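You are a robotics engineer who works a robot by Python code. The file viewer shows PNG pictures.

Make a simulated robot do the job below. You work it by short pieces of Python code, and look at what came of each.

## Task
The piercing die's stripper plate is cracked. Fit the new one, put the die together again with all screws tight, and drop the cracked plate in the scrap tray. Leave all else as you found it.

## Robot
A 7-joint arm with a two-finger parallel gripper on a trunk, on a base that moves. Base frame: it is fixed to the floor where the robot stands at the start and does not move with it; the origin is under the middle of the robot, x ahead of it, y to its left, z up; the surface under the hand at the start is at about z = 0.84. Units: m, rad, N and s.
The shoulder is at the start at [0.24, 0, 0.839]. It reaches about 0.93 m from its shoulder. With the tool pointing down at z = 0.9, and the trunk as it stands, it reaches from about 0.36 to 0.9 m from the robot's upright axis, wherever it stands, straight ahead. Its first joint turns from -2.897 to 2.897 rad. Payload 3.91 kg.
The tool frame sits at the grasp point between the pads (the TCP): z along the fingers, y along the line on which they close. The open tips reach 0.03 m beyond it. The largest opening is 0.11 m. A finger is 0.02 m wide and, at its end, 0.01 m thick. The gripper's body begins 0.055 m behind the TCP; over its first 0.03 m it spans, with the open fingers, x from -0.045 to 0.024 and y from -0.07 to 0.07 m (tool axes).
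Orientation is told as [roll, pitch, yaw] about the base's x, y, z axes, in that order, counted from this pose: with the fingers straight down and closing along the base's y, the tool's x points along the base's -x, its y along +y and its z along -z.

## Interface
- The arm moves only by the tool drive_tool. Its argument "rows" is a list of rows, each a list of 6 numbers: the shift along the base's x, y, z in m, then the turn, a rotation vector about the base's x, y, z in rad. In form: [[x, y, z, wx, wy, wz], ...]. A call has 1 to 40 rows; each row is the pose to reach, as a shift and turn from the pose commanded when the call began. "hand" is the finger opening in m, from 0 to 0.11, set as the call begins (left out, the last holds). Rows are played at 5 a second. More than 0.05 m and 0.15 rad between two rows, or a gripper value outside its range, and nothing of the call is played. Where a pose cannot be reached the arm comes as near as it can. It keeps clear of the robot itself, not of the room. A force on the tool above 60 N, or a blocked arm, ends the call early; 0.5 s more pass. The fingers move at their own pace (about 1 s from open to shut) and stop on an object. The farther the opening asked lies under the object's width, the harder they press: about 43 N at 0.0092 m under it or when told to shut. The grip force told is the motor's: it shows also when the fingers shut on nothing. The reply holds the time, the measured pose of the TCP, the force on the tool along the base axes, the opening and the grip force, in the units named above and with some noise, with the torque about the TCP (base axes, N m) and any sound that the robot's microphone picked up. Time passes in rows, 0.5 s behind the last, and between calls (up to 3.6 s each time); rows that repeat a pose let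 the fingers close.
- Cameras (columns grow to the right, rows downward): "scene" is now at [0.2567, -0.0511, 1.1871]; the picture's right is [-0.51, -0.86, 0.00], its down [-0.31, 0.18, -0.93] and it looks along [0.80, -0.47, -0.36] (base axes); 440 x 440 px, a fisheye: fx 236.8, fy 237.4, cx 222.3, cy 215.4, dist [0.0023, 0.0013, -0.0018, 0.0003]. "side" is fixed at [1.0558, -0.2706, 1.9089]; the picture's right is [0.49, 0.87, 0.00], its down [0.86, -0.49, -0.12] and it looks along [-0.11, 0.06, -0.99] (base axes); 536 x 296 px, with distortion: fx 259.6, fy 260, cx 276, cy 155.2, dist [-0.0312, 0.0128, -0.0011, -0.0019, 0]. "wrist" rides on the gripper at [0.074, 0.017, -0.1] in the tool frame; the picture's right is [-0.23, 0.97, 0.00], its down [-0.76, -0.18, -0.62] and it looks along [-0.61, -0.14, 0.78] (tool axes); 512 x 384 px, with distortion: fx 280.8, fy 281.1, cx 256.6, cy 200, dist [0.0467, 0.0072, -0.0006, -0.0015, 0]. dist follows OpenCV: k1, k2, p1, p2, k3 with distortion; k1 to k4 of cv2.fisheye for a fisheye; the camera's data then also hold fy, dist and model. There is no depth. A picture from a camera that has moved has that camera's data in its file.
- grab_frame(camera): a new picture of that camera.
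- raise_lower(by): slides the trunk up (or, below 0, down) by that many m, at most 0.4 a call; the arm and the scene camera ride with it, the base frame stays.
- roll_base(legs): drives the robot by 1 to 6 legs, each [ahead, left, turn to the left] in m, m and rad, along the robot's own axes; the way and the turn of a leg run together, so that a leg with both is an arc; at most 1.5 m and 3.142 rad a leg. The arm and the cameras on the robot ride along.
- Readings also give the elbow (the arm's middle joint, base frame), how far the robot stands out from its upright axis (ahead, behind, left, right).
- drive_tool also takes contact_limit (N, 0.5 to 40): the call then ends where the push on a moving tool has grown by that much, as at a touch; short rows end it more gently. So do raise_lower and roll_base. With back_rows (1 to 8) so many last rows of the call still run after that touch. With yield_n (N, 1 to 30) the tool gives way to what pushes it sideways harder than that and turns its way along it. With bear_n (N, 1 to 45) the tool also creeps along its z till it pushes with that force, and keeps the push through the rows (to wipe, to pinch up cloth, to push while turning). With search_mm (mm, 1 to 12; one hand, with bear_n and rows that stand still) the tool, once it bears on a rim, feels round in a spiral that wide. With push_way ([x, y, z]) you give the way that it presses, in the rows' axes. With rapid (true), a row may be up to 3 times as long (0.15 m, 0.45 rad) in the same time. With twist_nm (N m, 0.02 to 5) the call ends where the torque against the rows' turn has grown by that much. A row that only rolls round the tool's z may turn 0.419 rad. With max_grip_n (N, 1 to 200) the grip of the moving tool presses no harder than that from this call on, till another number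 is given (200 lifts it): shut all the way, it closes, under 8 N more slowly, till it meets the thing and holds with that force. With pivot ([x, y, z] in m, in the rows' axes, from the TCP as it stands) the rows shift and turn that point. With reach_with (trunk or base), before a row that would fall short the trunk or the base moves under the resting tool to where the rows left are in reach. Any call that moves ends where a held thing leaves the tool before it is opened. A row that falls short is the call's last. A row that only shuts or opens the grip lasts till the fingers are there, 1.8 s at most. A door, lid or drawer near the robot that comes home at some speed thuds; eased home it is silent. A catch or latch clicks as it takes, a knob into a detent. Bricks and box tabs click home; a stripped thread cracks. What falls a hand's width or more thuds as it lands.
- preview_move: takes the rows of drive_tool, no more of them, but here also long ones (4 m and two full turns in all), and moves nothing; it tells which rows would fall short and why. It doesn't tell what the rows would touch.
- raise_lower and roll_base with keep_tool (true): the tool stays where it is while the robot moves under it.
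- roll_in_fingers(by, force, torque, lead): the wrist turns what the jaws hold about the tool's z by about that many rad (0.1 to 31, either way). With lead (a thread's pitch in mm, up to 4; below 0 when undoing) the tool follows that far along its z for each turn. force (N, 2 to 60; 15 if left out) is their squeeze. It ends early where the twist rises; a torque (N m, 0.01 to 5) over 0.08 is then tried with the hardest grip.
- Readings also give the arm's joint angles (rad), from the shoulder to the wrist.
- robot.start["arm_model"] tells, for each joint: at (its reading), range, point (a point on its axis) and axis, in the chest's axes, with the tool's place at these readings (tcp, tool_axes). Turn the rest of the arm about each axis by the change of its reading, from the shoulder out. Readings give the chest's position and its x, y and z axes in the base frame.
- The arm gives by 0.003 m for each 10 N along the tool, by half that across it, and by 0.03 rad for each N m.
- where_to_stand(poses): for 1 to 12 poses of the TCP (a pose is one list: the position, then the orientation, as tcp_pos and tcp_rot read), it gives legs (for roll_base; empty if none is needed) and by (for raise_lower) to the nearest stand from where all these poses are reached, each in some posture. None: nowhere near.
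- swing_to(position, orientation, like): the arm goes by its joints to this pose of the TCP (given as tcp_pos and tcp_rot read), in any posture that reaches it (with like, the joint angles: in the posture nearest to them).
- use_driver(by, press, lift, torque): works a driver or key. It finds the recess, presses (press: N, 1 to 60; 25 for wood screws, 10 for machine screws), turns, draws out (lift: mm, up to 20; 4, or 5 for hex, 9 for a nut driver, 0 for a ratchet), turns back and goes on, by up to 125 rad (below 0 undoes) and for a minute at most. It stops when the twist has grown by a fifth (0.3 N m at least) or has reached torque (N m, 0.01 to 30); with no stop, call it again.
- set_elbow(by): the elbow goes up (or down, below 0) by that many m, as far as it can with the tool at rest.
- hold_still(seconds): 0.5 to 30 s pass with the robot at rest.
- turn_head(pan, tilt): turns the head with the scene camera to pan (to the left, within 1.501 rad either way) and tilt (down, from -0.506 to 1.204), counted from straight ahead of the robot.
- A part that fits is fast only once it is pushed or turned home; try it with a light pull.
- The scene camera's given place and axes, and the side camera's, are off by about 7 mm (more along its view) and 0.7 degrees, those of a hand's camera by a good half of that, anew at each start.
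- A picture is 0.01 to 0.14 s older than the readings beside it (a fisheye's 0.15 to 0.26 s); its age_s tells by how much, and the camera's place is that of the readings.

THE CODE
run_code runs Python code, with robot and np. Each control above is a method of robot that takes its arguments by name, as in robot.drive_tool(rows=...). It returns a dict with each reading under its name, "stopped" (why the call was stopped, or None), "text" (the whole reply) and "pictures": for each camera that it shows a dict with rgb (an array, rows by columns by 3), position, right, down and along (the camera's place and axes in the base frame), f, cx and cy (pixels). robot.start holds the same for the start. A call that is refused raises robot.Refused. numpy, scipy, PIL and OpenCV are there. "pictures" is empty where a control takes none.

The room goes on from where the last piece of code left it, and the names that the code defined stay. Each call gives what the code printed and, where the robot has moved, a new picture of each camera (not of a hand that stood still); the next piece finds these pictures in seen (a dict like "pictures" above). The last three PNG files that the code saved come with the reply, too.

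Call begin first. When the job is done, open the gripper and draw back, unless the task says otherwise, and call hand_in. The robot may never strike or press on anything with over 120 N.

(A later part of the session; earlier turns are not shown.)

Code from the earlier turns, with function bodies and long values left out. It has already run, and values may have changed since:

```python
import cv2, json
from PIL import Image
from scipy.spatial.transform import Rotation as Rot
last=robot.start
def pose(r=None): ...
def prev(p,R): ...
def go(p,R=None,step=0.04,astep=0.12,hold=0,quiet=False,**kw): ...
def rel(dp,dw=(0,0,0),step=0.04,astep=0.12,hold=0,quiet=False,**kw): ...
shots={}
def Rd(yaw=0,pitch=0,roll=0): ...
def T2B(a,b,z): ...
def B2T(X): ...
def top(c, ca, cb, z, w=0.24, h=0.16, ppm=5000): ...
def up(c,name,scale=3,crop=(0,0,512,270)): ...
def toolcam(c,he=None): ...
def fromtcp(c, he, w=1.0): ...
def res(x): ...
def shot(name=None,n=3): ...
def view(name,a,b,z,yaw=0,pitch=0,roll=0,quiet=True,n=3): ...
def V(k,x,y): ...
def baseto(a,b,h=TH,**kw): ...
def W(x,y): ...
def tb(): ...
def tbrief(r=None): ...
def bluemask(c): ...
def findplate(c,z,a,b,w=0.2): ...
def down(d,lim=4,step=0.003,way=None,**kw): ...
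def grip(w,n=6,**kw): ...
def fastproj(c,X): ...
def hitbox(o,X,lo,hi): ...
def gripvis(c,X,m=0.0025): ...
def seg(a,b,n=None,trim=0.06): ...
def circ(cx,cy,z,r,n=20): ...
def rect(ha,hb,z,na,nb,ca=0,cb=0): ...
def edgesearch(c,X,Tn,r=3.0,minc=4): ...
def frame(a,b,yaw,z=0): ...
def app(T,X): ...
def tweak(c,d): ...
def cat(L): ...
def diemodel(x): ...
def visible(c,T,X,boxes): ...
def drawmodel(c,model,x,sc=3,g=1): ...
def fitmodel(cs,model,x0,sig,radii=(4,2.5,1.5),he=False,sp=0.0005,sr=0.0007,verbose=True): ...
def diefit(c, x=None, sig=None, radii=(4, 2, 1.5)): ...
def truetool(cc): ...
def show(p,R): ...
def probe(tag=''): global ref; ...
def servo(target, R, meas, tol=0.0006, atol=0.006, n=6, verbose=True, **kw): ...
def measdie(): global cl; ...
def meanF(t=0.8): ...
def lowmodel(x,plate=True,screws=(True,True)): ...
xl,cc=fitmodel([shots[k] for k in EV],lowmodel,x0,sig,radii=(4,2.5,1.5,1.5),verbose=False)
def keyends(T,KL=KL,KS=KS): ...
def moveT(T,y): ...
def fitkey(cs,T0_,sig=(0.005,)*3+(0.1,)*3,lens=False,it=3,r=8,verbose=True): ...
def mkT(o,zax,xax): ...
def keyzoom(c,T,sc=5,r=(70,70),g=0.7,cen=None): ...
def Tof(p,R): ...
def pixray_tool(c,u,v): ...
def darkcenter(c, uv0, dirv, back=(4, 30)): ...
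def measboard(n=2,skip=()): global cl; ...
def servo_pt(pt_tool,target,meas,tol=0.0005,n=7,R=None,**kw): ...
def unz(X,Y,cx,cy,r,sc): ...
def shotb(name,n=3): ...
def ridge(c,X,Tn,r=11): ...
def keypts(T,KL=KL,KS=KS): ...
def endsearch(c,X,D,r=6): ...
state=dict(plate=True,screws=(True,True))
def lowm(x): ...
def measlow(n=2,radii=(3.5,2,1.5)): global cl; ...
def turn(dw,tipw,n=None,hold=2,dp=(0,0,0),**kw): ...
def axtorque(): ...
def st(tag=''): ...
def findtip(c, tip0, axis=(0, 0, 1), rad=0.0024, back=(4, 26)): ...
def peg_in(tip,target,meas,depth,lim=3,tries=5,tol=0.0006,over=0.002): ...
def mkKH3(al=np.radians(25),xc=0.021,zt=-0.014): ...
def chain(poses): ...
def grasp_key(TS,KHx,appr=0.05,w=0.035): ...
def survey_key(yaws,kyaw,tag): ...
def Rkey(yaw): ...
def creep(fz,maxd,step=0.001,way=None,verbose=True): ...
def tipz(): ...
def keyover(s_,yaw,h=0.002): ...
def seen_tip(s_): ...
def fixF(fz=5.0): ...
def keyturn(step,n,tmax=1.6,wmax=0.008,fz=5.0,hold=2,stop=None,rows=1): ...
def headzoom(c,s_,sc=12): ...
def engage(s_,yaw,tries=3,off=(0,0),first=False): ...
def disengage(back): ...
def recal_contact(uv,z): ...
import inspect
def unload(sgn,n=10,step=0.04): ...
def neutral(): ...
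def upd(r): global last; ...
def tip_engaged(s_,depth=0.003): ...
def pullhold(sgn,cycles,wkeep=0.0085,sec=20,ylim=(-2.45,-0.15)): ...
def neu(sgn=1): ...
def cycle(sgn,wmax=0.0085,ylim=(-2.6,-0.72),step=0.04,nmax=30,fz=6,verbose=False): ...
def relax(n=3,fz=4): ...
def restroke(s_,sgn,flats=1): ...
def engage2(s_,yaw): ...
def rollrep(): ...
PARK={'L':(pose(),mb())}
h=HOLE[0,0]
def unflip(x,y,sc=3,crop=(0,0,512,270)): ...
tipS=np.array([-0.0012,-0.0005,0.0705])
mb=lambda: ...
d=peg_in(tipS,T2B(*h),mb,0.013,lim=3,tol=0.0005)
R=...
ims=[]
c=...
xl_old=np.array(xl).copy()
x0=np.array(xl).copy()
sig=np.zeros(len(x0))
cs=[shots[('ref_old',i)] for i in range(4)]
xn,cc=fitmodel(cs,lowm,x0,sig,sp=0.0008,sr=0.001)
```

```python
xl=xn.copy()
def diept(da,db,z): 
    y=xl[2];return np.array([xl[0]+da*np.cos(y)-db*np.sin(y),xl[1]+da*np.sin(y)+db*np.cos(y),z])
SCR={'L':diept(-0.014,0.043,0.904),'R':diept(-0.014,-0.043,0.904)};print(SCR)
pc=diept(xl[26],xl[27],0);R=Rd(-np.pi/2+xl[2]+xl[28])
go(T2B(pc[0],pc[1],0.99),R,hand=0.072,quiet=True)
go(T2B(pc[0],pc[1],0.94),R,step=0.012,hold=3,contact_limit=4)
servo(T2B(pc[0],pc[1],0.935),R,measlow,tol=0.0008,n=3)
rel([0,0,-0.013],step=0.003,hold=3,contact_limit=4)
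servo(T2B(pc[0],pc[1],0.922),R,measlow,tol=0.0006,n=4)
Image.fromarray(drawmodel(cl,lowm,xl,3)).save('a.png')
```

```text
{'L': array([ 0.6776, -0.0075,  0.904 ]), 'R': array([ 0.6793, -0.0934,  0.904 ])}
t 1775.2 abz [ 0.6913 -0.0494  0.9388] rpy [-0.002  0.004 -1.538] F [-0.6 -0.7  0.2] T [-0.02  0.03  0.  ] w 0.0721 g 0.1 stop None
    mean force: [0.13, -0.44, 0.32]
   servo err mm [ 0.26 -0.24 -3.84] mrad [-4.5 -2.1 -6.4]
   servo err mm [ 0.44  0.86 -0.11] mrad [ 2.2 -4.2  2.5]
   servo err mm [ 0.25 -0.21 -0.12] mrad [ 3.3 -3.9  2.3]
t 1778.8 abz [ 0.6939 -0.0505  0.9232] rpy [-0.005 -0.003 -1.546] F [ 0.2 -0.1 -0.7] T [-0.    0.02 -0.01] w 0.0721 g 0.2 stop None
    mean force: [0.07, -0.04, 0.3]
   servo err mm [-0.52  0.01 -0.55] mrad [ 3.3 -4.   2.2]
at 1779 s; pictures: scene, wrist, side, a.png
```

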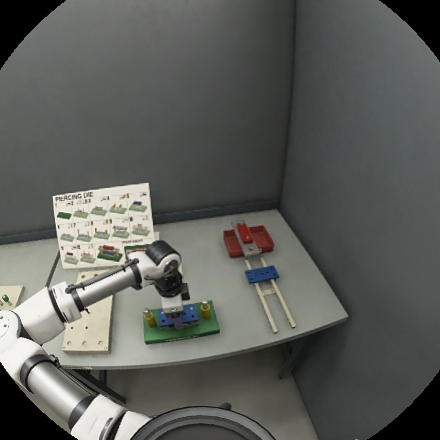

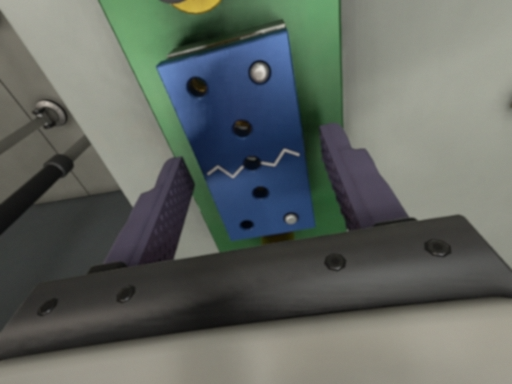

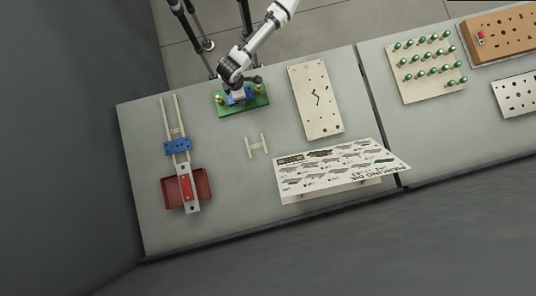

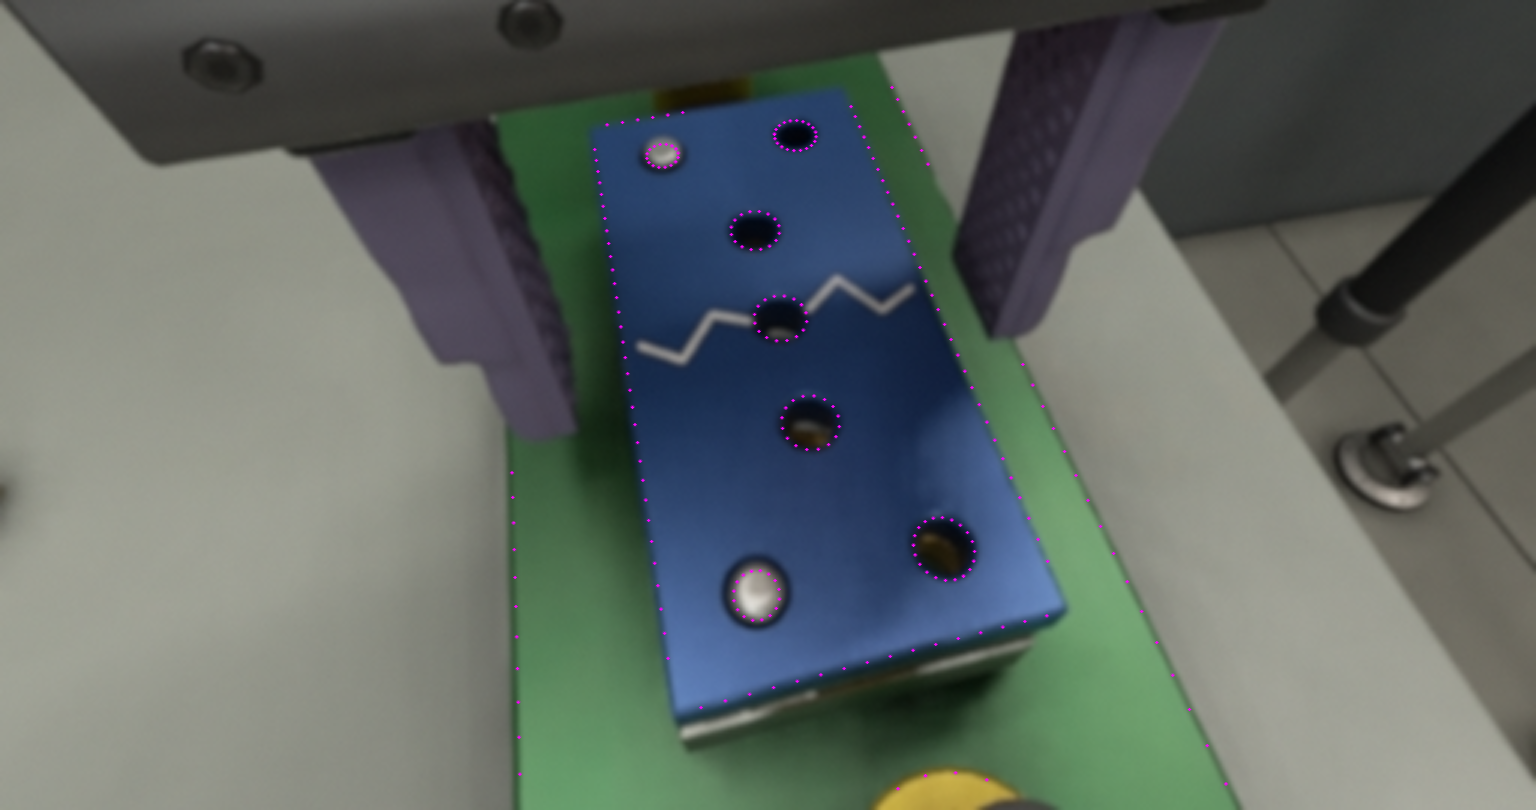

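```python
grip(0.060,4);grip(0.0,8,max_grip_n=15);
F,T=meanF()
grip(0.0,4,max_grip_n=200)
p_,R_=measlow(4);print('seen',np.round(show(p_,R_),4));shots['old_grip']=cl;OLD_SEEN=(p_,R_);OLD_READ=pose()
def liftstep(dz,kF=0.00010):
    F=np.array(last.get('mean force',last['contact_force']));d=np.zeros(3);d[:2]=np.where(np.abs(F[:2])>1.5,F[:2]*kF,0);d=np.clip(d,-0.0008,0.0008);d[2]=dz
    rel(d,step=0.002,hold=3,quiet=True);print('   ',np.round(show(*pose()),4),'F',np.round(B2T(last['mean force']),1),'T',np.round(B2T(last['torque']),2),last['width'])
for i in range(10):
    liftstep(0.0015)
    if last['mean force'][2]<-12: break
c=shot('tmp',3);up(c,'a.png',3)
```

```text
t 1780.2 abz [ 0.694  -0.0505  0.9232] rpy [-0.005 -0.003 -1.546] F [0.1 0.1 0.3] T [-0.    0.01  0.04] w 0.0601 g 0.1 stop None
    mean force: [-0.13, -0.15, 0.05]
t 1782.8 abz [ 0.6938 -0.0506  0.9233] rpy [-0.005 -0.003 -1.546] F [ 1.4  0.1 -1. ] T [-0.09  0.05  0.02] w 0.0561 g 13.5 stop None
    mean force: [0.11, 0.13, -0.08]
   abz [ 0.6939 -0.0505  0.9233] mean F [0.13 0.09 0.08] T [-0.04 -0.13  0.06] w 0.0561
t 1784.5 abz [ 0.6938 -0.0506  0.9233] rpy [-0.005 -0.003 -1.546] F [-0.9  0.4  0.6] T [-0.03  0.05 -0.03] w 0.0559 g 43.1 stop None
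    mean force: [-0.04, -0.02, -0.06]
seen [ 0.6922 -0.05    0.9227 -0.0042 -0.0032 -1.5457]
    [ 0.693  -0.0496  0.9228 -0.005  -0.003  -1.5457] F [ 0.  -0.3 -4.1] T [-0.02  0.03  0.  ] 0.0559
    [ 0.6931 -0.0493  0.9241 -0.005  -0.003  -1.5477] F [-1.  -0.9 -4.5] T [-0.02  0.05 -0.07] 0.0559
    [ 0.6932 -0.0495  0.9267 -0.005  -0.003  -1.5457] F [-0.5 -1.  -4.7] T [-0.01 -0.01 -0.04] 0.0559
    [ 0.6933 -0.0491  0.927  -0.006  -0.007  -1.5447] F [-1.  -2.2 -4.9] T [-0.07  0.07 -0.01] 0.0559
    [ 0.6928 -0.0487  0.928  -0.006  -0.007  -1.5447] F [-0.7 -1.4 -4.8] T [-0.05  0.05 -0.02] 0.0559
    [ 0.6927 -0.0502  0.9295 -0.004  -0.006  -1.5437] F [-0.8 -1.1 -4.8] T [-0.03  0.   -0.03] 0.0559
    [ 0.6931 -0.049   0.9305 -0.004  -0.006  -1.5437] F [-0.5 -0.4 -4.3] T [-0.05  0.01 -0.05] 0.0559
    [ 0.6939 -0.0503  0.9336 -0.004  -0.006  -1.5437] F [-0.4 -0.2 -4.4] T [ 0.01 -0.01  0.02] 0.0559
    [ 0.692  -0.0487  0.9335 -0.004  -0.006  -1.5437] F [ 0.  -0.1 -4.4] T [-0.03  0.01 -0.01] 0.0559
    [ 0.6926 -0.0491  0.9358 -0.004  -0.006  -1.5437] F [-0.2 -0.2 -4.7] T [ 0.01  0.01 -0.04] 0.0559
at 1794 s; pictures: scene, wrist, side, a.png
```

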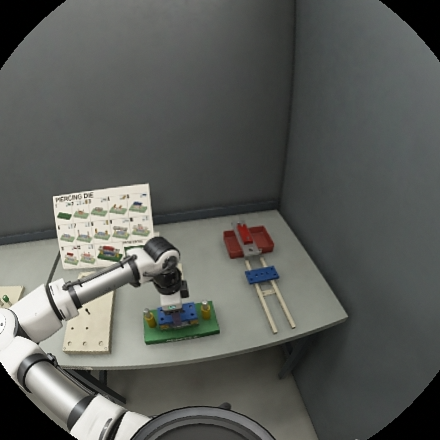

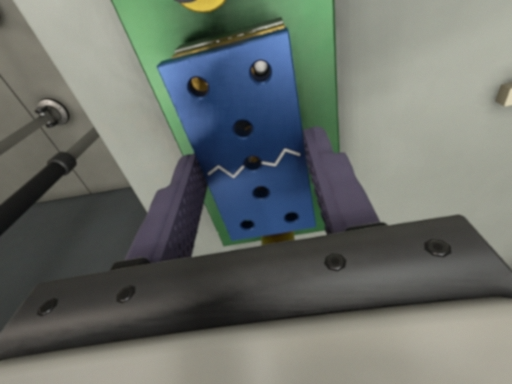

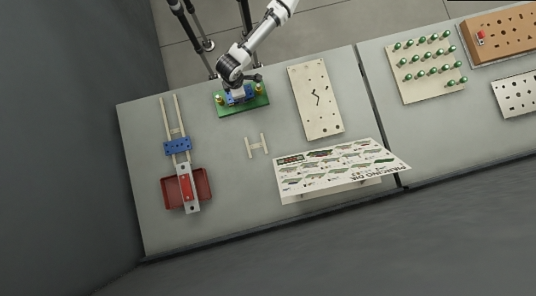

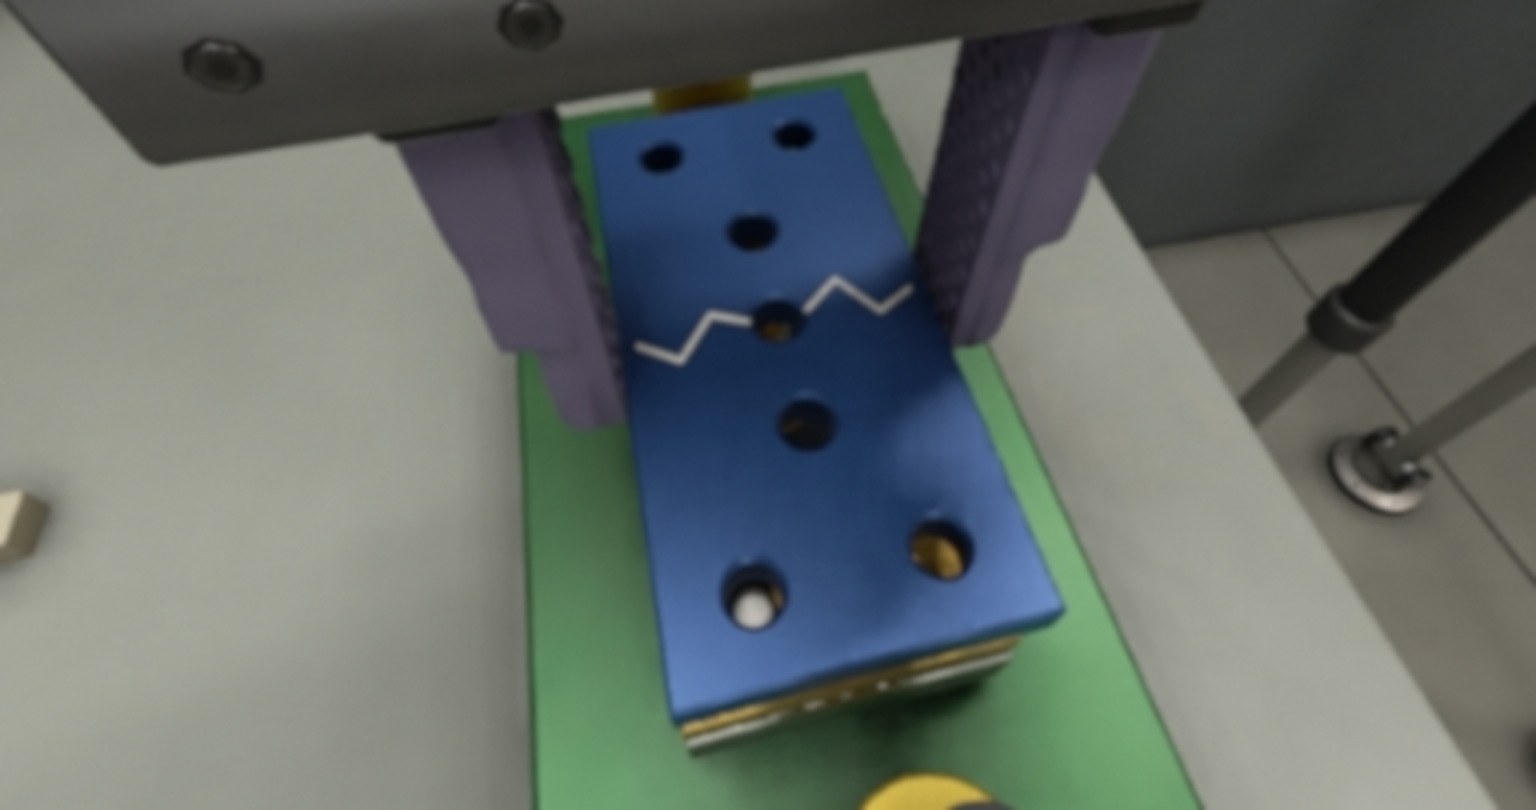

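```python
rel([0,0,0.012],step=0.003,hold=1,quiet=True,contact_limit=6)
rel([0,0,0.06],step=0.01,quiet=True)
R=Rd(-np.pi/2);p=T2B(0.675,-0.351,1.01);t=prev(p,R);print(t);assert 'every row' in t
t=prev(T2B(0.675,-0.351,0.885),R);print(t)
go(p,R,step=0.03,hold=2)
c=shot('tmp',2);up(c,'a.png',3)
print(last['elbow'])
```

```text
every row is in reach
every row is in reach
t 1799.0 abz [ 0.6717 -0.3519  1.0091] rpy [ 0.004 -0.003 -1.568] F [ 0.1  0.3 -4.2] T [ 0.03 -0.03  0.  ] w 0.0559 g 42.7 stop None
    mean force: [-0.25, -0.99, -4.28]
[0.6206, -0.1485, 1.2321]
at 1799 s; pictures: scene, wrist, side, a.png
```

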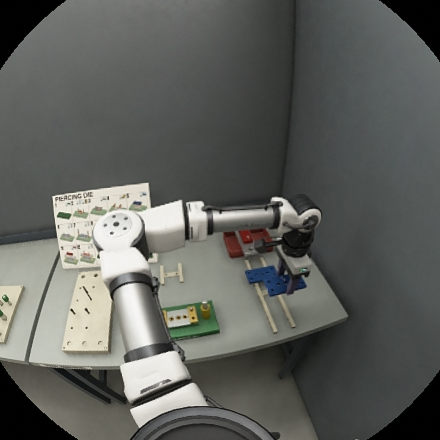

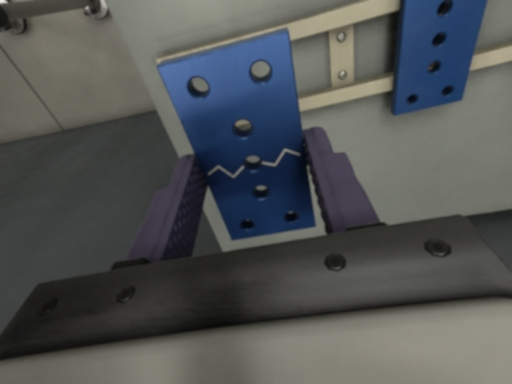

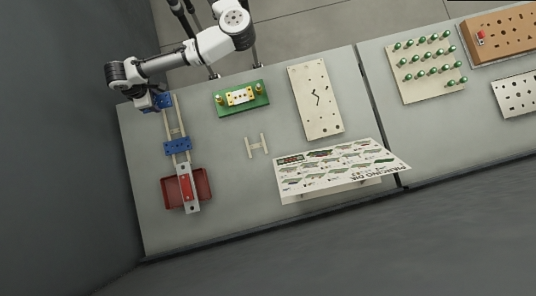

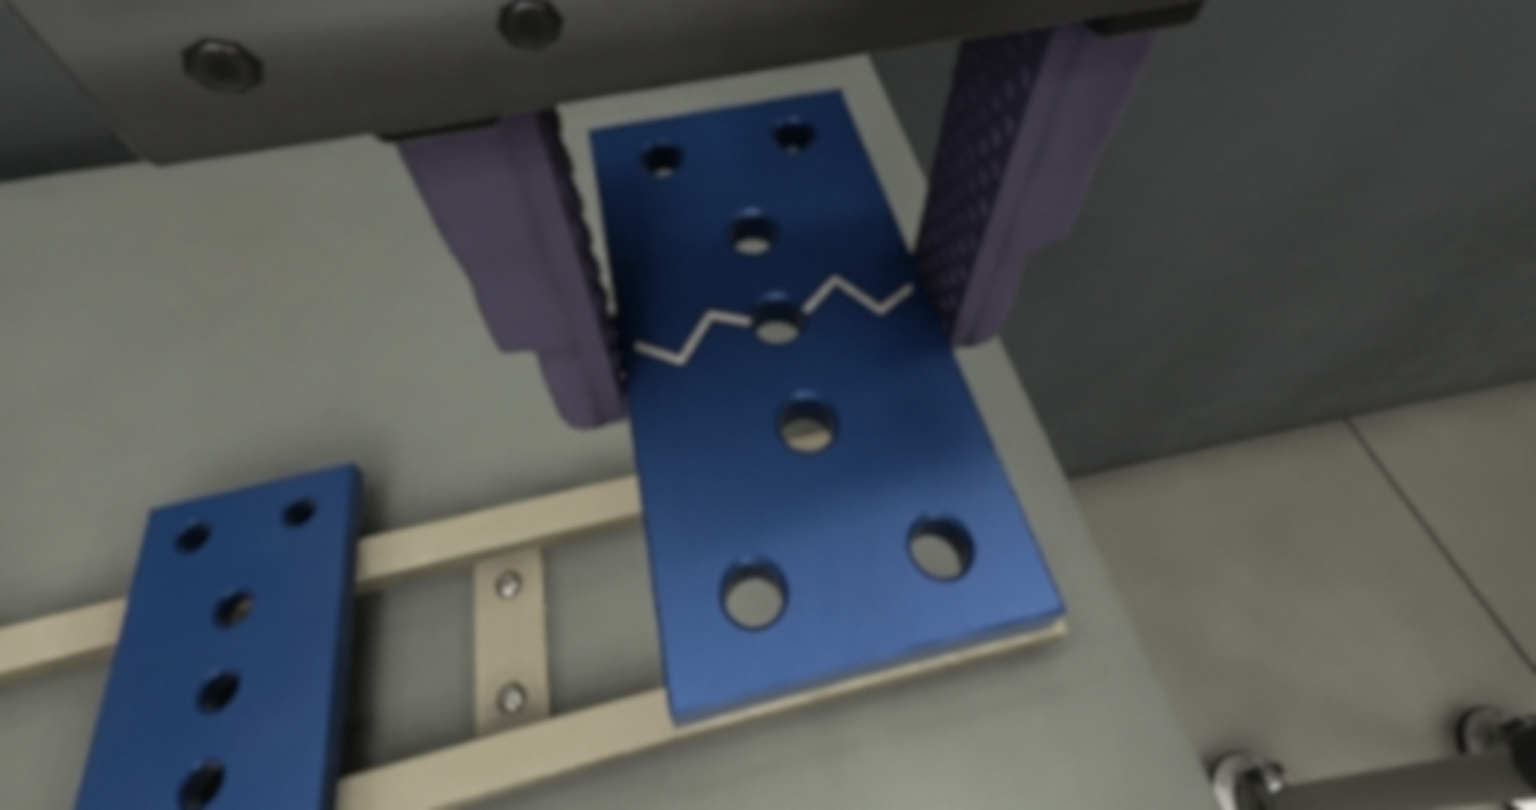

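```python
shots['old_inhand']=c
go(T2B(0.678,-0.351,0.90),R,step=0.015,hold=3,contact_limit=6)
rel([0,0,-0.010],step=0.003,hold=2,quiet=True,contact_limit=5)
def setdown(W,maxd=0.012,step=0.001):
    for i in range(int(maxd/step)):
        rel([0,0,-step],hold=4,quiet=True);F=np.array(last['mean force']);print('   ',tb(),np.round(B2T(F),1),np.round(B2T(last['torque']),2))
        if F[2]>-W*0.25: return True
    return False
if setdown(4.4):
    OLD_REL=pose()
    grip(0.072,6);rel([0,0,0.03],step=0.006,hold=1,quiet=True,contact_limit=4);rel([0,0,0.05],step=0.02,hold=3,quiet=True)
    c=shot('tmp',2);up(c,'a.png',3)
```

```text
t 1804.1 abz [ 0.6813 -0.3487  0.8994] rpy [-0.002  0.001 -1.575] F [-1.3  0.9 -4.6] T [-0.    0.01 -0.01] w 0.0559 g 42.3 stop None
    mean force: [-0.25, -0.55, -4.49]
    [ 0.6828 -0.3482  0.8908] [ 0.2  0.2 -4.4] [-0.01  0.02  0.01]
    [ 0.6824 -0.3489  0.889 ] [-0.1 -0.2 -4.2] [-0.    0.02 -0.01]
    [ 0.6821 -0.3498  0.8871] [ 0.2  0.  -4.4] [0.02 0.03 0.  ]
    [ 0.6822 -0.35    0.8863] [-0.1  0.1 -5. ] [-0.02  0.    0.  ]
    [ 0.6823 -0.35    0.8859] [ 0.5  0.  -3.8] [-0.02  0.    0.02]
    [ 0.6824 -0.3501  0.8858] [-0.1  0.5 -2.9] [-0.04  0.05 -0.03]
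    [ 0.6824 -0.3502  0.8851] [-0.4 -1.5 -0.5] [-0.17  0.07  0.03]
t 1815.4 abz [ 0.6826 -0.3499  0.885 ] rpy [-0.003 -0.006 -1.574] F [-0.2  0.   0. ] T [-0.    0.01 -0.02] w 0.0716 g 0.1 stop None
    mean force: [-0.13, 0.07, -0.32]
at 1818 s; pictures: scene, wrist, side, a.png
```

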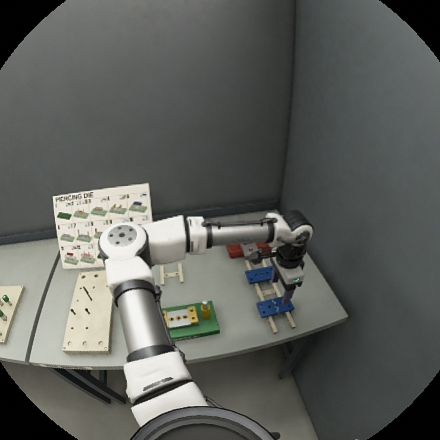

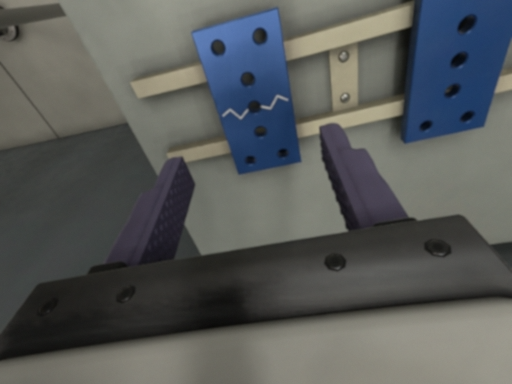

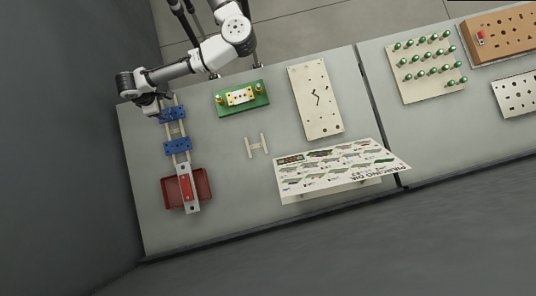

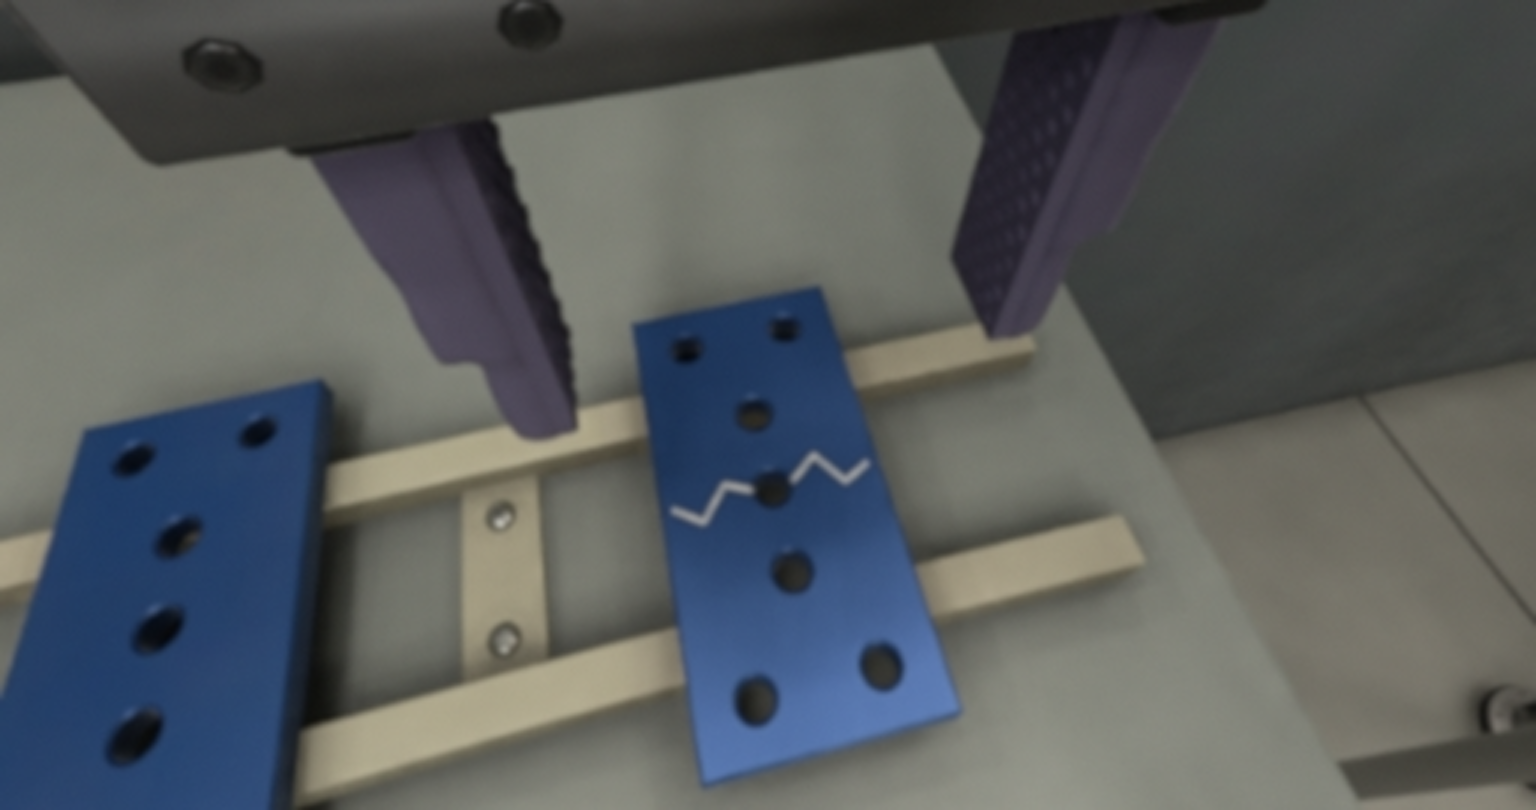

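```python
rel([0,0,0.05],step=0.03,quiet=True)
ims=[]
for i,(a,b,z,yw,pt) in enumerate([(0.6925,-0.05,1.0,-np.pi/2,0),(0.6925,-0.10,0.985,-np.pi/2,0.0),(0.745,-0.065,0.98,0,0),(0.745,-0.02,0.98,0,0)]):
    c=view(('open',i),a,b,z,yw,pt)
    if c is not None: ims.append(cv2.resize(c['rgb'][:270][::-1,::-1],None,fx=1.8,fy=1.8,interpolation=cv2.INTER_CUBIC))
while len(ims)<4: ims.append(ims[0]*0)
Image.fromarray(np.vstack([np.hstack(ims[:2]),np.hstack(ims[2:])])).save('a.png')
Image.fromarray(np.vstack([top(shots[('open',i)],0.6925,-0.05,0.890,0.16,0.08,8000) for i in (1,2)])).save('b.png')
```

```text
at 1827 s; pictures: scene, wrist, side, a.png, b.png
```

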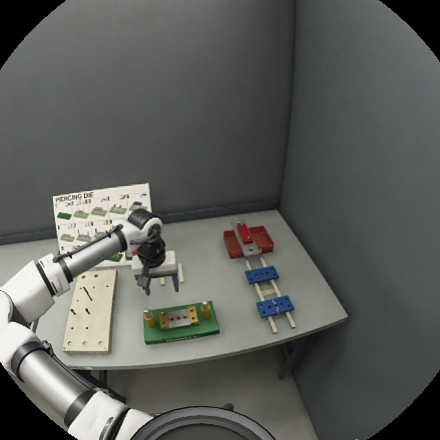

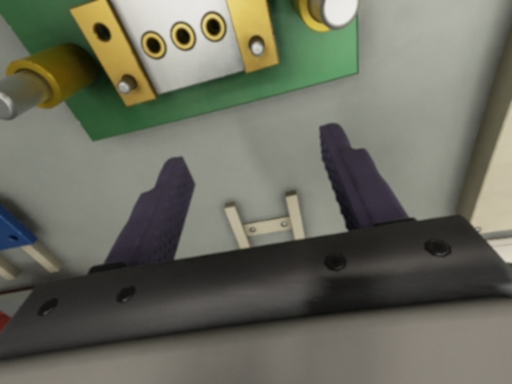

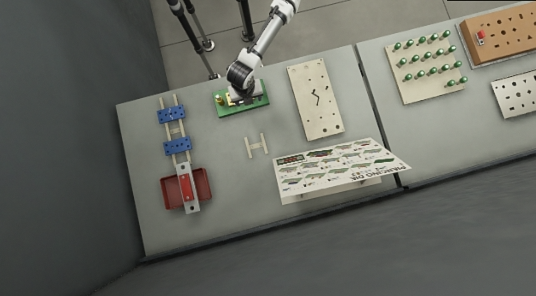

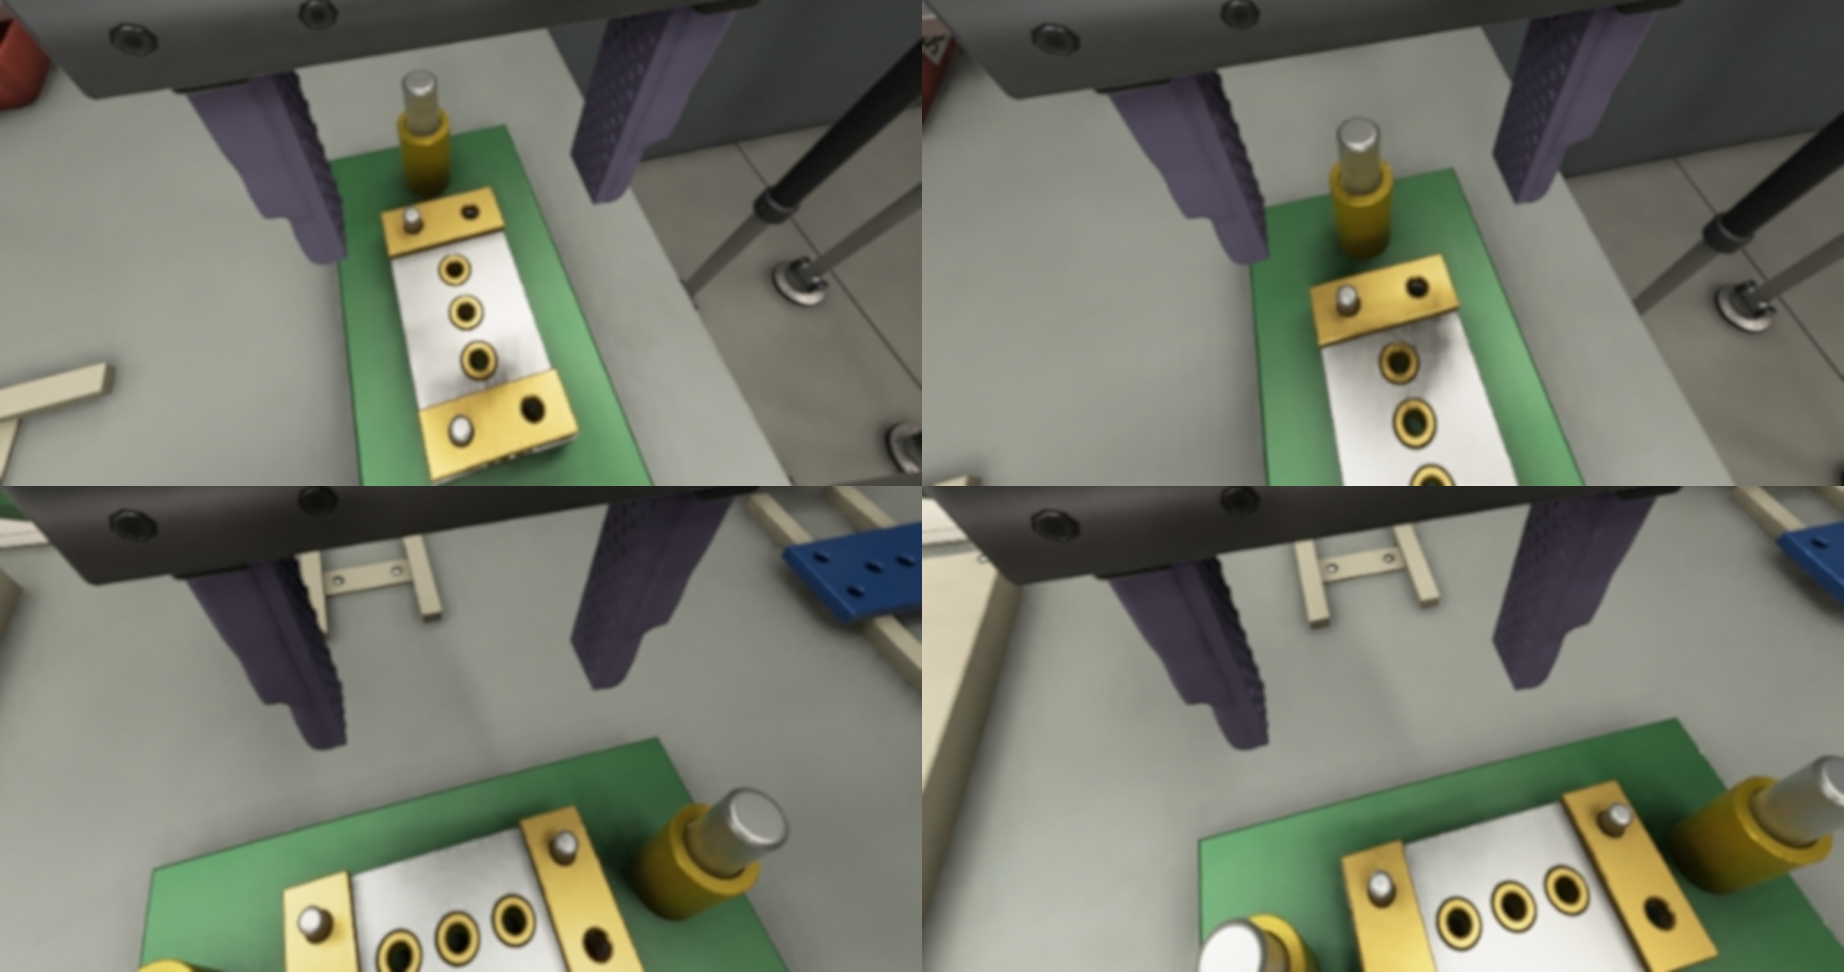

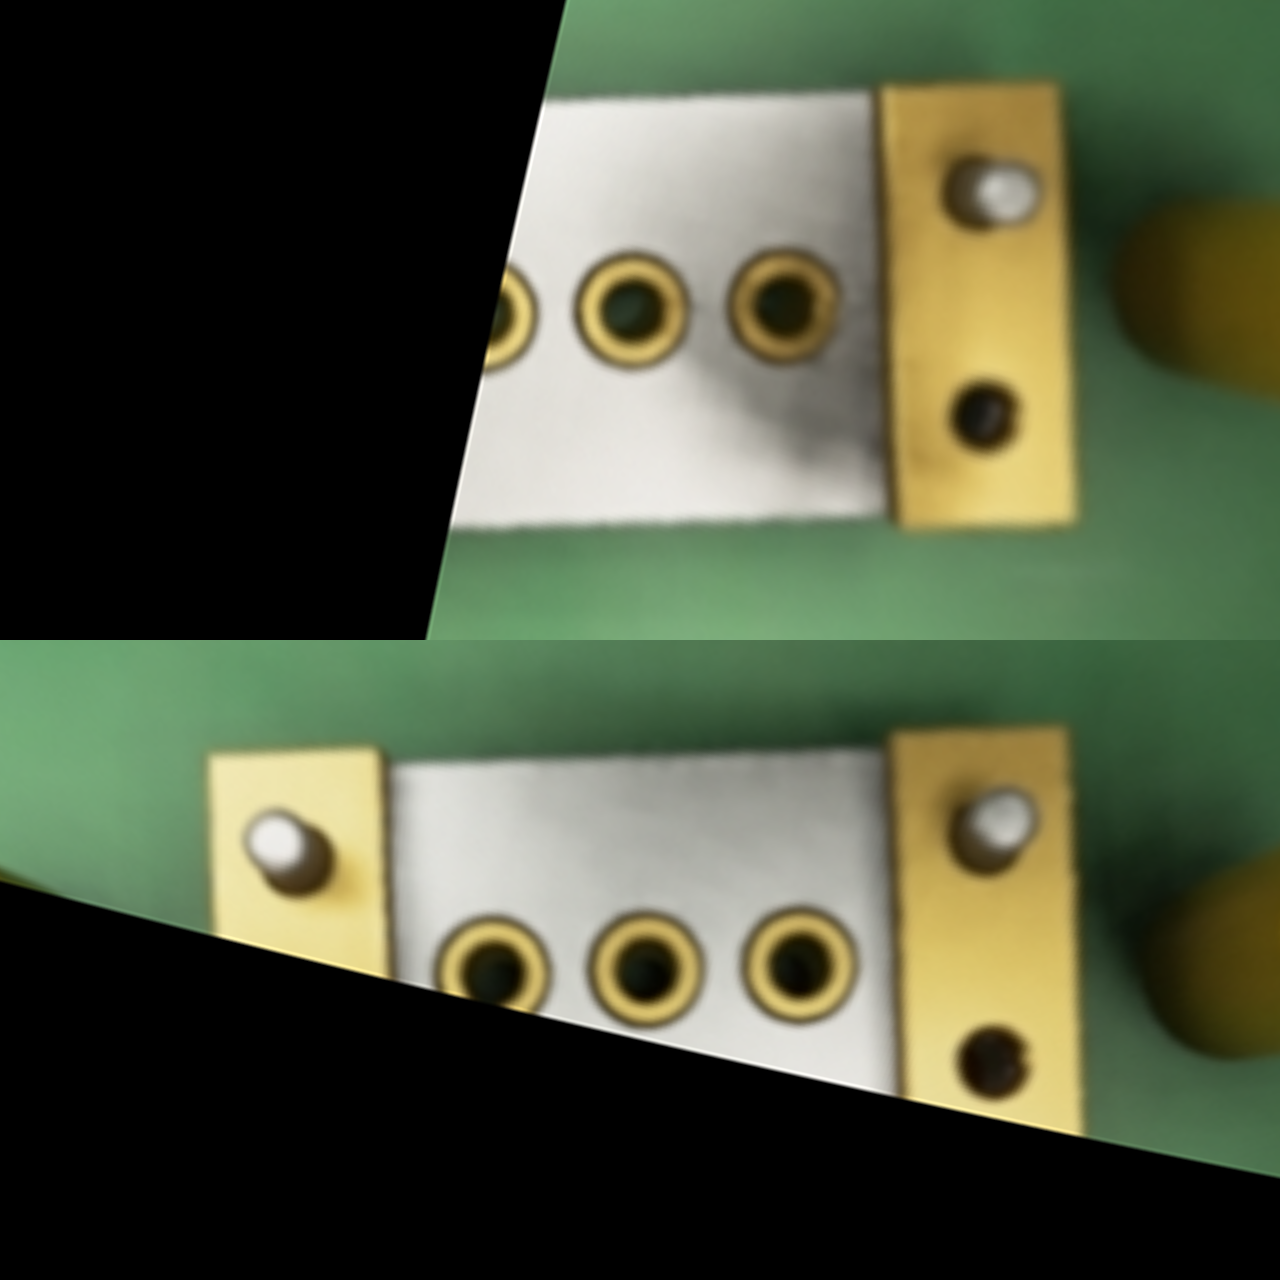

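```python
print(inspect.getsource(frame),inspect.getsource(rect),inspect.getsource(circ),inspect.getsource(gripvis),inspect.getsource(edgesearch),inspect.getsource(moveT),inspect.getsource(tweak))
def plategeo(pz=0.0):
    return cat(rect(0.0275,0.0545,pz,16,32)+[circ(0,k*0.02,pz,0.0046,16) for k in (-1,0,1)]+[circ(j*0.014,k*0.043,pz,0.0044,16) for k in (-1,1) for j in (-1,1)])
def platemodel(x):
    X,Tn=plategeo(x[3]);return frame(x[0],x[1],x[2]),X,Tn,[]
R=Rd(-np.pi/2)
go(T2B(0.78,-0.2,1.02),Rd(-1.0),quiet=True)
c1=view('new1',0.82,-0.3515,0.98,-np.pi/2)
c2=view('new2',0.82,-0.3515,0.93,-np.pi/2)
print(findplate(c2,0.862,0.82,-0.3515,0.14))
xp,cc=fitmodel([c1,c2],platemodel,[0.82,-0.3515,0,0.862],[0.003,0.003,0.02,0.0005],radii=(6,4,2.5,1.5))
Image.fromarray(drawmodel(cc[1],platemodel,xp,3)).save('a.png')
```

```text
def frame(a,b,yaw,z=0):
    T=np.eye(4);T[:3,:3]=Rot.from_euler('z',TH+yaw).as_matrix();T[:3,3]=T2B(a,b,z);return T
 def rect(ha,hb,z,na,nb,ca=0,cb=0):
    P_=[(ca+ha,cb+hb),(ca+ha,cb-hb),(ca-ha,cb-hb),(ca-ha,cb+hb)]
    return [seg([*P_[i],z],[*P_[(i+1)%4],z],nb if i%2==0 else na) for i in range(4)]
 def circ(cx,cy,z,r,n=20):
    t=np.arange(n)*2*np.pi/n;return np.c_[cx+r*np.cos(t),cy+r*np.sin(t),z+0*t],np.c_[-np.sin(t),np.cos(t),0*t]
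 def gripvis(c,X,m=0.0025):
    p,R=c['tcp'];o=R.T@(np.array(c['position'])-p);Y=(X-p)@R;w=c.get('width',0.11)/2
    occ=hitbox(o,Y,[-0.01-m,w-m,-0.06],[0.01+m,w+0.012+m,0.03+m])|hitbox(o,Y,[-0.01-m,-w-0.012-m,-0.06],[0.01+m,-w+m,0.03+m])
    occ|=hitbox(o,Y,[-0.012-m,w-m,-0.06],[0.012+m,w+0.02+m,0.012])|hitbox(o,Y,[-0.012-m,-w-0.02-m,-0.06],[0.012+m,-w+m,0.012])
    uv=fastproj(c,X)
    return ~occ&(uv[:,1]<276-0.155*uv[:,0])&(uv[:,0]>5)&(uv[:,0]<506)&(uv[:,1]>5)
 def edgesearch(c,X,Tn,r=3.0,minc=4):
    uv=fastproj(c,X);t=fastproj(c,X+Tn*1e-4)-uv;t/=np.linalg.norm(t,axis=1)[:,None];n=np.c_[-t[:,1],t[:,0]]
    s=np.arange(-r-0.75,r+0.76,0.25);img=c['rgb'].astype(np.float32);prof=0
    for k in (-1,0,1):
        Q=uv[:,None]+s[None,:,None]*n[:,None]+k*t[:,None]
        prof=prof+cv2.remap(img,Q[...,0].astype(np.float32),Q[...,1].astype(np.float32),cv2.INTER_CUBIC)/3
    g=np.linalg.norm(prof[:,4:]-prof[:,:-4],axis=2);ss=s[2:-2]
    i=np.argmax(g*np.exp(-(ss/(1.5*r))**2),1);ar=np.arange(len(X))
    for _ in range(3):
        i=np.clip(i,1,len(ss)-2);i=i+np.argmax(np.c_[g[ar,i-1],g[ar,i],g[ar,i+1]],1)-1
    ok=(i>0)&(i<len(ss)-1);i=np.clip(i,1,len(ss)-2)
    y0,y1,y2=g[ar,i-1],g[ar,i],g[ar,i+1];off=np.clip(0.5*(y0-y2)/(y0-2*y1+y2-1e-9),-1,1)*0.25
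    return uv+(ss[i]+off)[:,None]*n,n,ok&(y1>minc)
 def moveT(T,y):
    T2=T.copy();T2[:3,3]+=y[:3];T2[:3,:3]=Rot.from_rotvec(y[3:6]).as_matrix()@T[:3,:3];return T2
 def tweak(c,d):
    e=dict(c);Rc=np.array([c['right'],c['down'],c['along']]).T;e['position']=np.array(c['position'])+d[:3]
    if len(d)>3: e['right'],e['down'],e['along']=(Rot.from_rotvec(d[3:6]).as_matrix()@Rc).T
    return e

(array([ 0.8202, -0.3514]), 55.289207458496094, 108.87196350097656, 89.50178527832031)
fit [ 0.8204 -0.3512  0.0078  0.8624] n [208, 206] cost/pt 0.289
at 1833 s; pictures: scene, wrist, side, a.png
```

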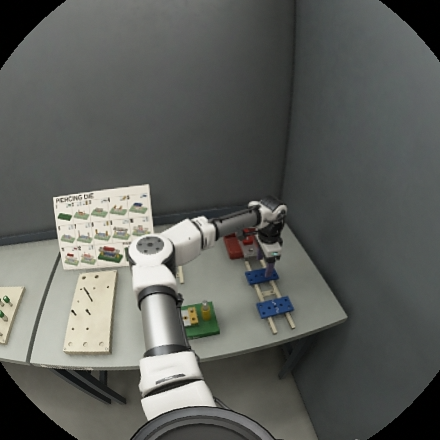

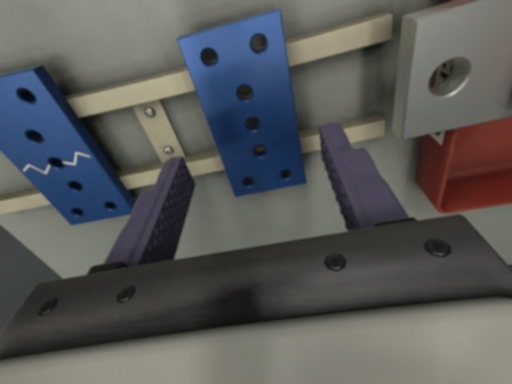

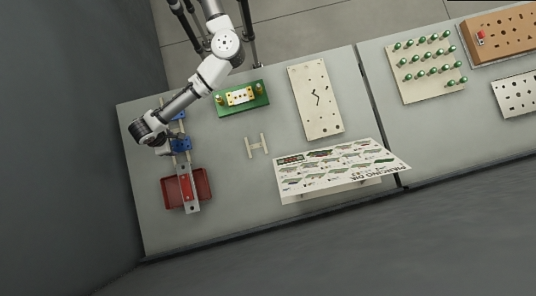

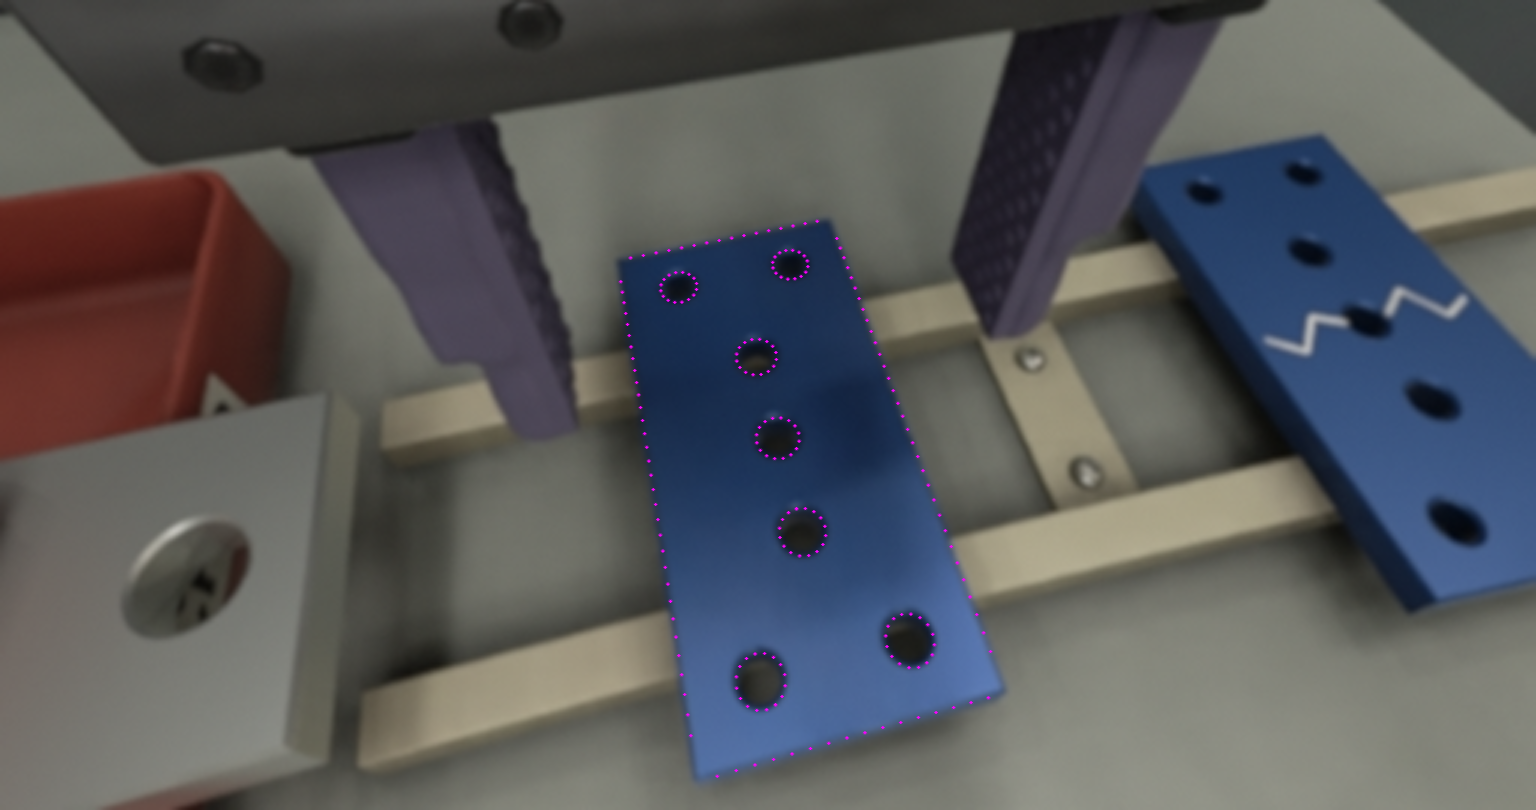

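```python
def measplate(n=2):
    global cl
    c=shot(n=n);xx,cc=fitmodel([c],platemodel,xp,[0]*4,radii=(3.5,2,1.5),sp=0.0015,sr=0.001,verbose=False);cl=cc[0];return truetool(cl)
R=Rd(-np.pi/2+xp[2])
go(T2B(xp[0],xp[1],0.90),R,step=0.008,hold=3,contact_limit=4)
servo(T2B(xp[0],xp[1],0.897),R,measplate,tol=0.0008,n=2)
rel([0,0,-0.012],step=0.003,hold=3,contact_limit=4)
servo(T2B(xp[0],xp[1],0.885),R,measplate,tol=0.0006,n=4)
grip(0.060,4);grip(0.0,8,max_grip_n=15);grip(0.0,4,max_grip_n=200)
rel([0,0,0.012],step=0.003,hold=2,contact_limit=9)
rel([0,0,0.06],step=0.015,hold=3)
c=shot('new_inhand',4)
def inhand(c,T0):
    tc=toolcam(c);tc['tcp']=(np.zeros(3),np.eye(3));X,Tn=plategeo()
    mod=lambda y:(moveT(T0,y),X,Tn,[])
    y,cc=fitmodel([tc],mod,np.zeros(6),[0.002,0.002,0.002,0.01,0.01,0.01],radii=(4,2.5,1.5),sp=1e-6,sr=1e-6,verbose=False)
    return moveT(T0,y),drawmodel(cc[0],mod,y,3)
T0=np.linalg.inv(Tof(*OLD_SEEN))@frame(pc[0],pc[1],xl[2]+xl[28],0.9002)
PHo,im0=inhand(shots['old_inhand'],T0);PHg,_=inhand(shots['old_grip'],T0);PHn,im1=inhand(c,T0)
for T in (T0,PHg,PHo,PHn): print(np.round(T[:3,3]*1000,2),np.round(Rot.from_matrix(T[:3,:3]@T0[:3,:3].T).as_rotvec()*1000,1))
Image.fromarray(im1).save('a.png')
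```

```text
t 1835.0 abz [ 0.821  -0.35    0.8986] rpy [-0.008  0.001 -1.56 ] F [-0.7  0.4 -0.2] T [0.03 0.06 0.  ] w 0.0716 g 0.0 stop None
    mean force: [0.0, 0.05, -0.04]
   servo err mm [-0.25 -1.36 -1.2 ] mrad [-0.5 -6.7 -2.7]
   servo err mm [ 0.47  0.01 -0.21] mrad [ 2.3  4.2 -1.6]
t 1837.5 abz [ 0.8195 -0.3516  0.8852] rpy [ 0.004 -0.001 -1.561] F [-0.3 -0.9  0.7] T [0.   0.   0.02] w 0.0716 g 0.0 stop None
    mean force: [0.12, -0.1, 0.08]
   servo err mm [ 0.81 -0.03 -0.14] mrad [ 1.5  4.  -2.3]
   servo err mm [ 0.82 -0.05 -0.3 ] mrad [ 2.1  3.9 -2. ]
   servo err mm [-0.28  0.12 -1.31] mrad [ 2.1  4.2 -2.2]
   servo err mm [-0.33  0.11 -0.35] mrad [ 1.8  4.3 -2.1]
t 1841.6 abz [ 0.8215 -0.3513  0.8861] rpy [ 0.004 -0.002 -1.561] F [-0.7 -0.6 -0.3] T [0.04 0.   0.  ] w 0.0601 g 0.0 stop None
    mean force: [0.02, -0.12, -0.07]
t 1844.0 abz [ 0.8214 -0.3514  0.8861] rpy [ 0.003 -0.004 -1.562] F [1.1 0.6 0.5] T [-0.05  0.12 -0.01] w 0.0555 g 13.2 stop None
    mean force: [0.02, -0.16, 0.05]
t 1844.9 abz [ 0.8214 -0.3515  0.8861] rpy [ 0.003 -0.004 -1.562] F [ 0.2 -0.5  0.2] T [0.03 0.1  0.  ] w 0.0559 g 42.8 stop None
    mean force: [0.08, 0.07, 0.07]
t 1846.3 abz [ 0.8214 -0.3517  0.8974] rpy [ 0.003 -0.004 -1.562] F [ 0.2  0.3 -4.2] T [-0.03  0.04 -0.03] w 0.0559 g 42.4 stop None
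    mean force: [-0.3, -0.01, -4.58]
t 1847.8 abz [ 0.8207 -0.3508  0.9586] rpy [ 0.002 -0.002 -1.562] F [-0.8 -1.1 -5.7] T [-0.03  0.02  0.  ] w 0.0559 g 42.7 stop None
    mean force: [0.0, -0.04, -4.05]
[-0.   -0.13 22.5 ] [0. 0. 0.]
[ 0.14  0.06 22.44] [ 4.8 -2.5 -2.6]
[ 0.17 -0.18 22.99] [-2.2  0.  -2.7]
[ 0.48  0.26 22.17] [ 5.2 10.5  3.5]
at 1848 s; pictures: scene, wrist, side, a.png
```

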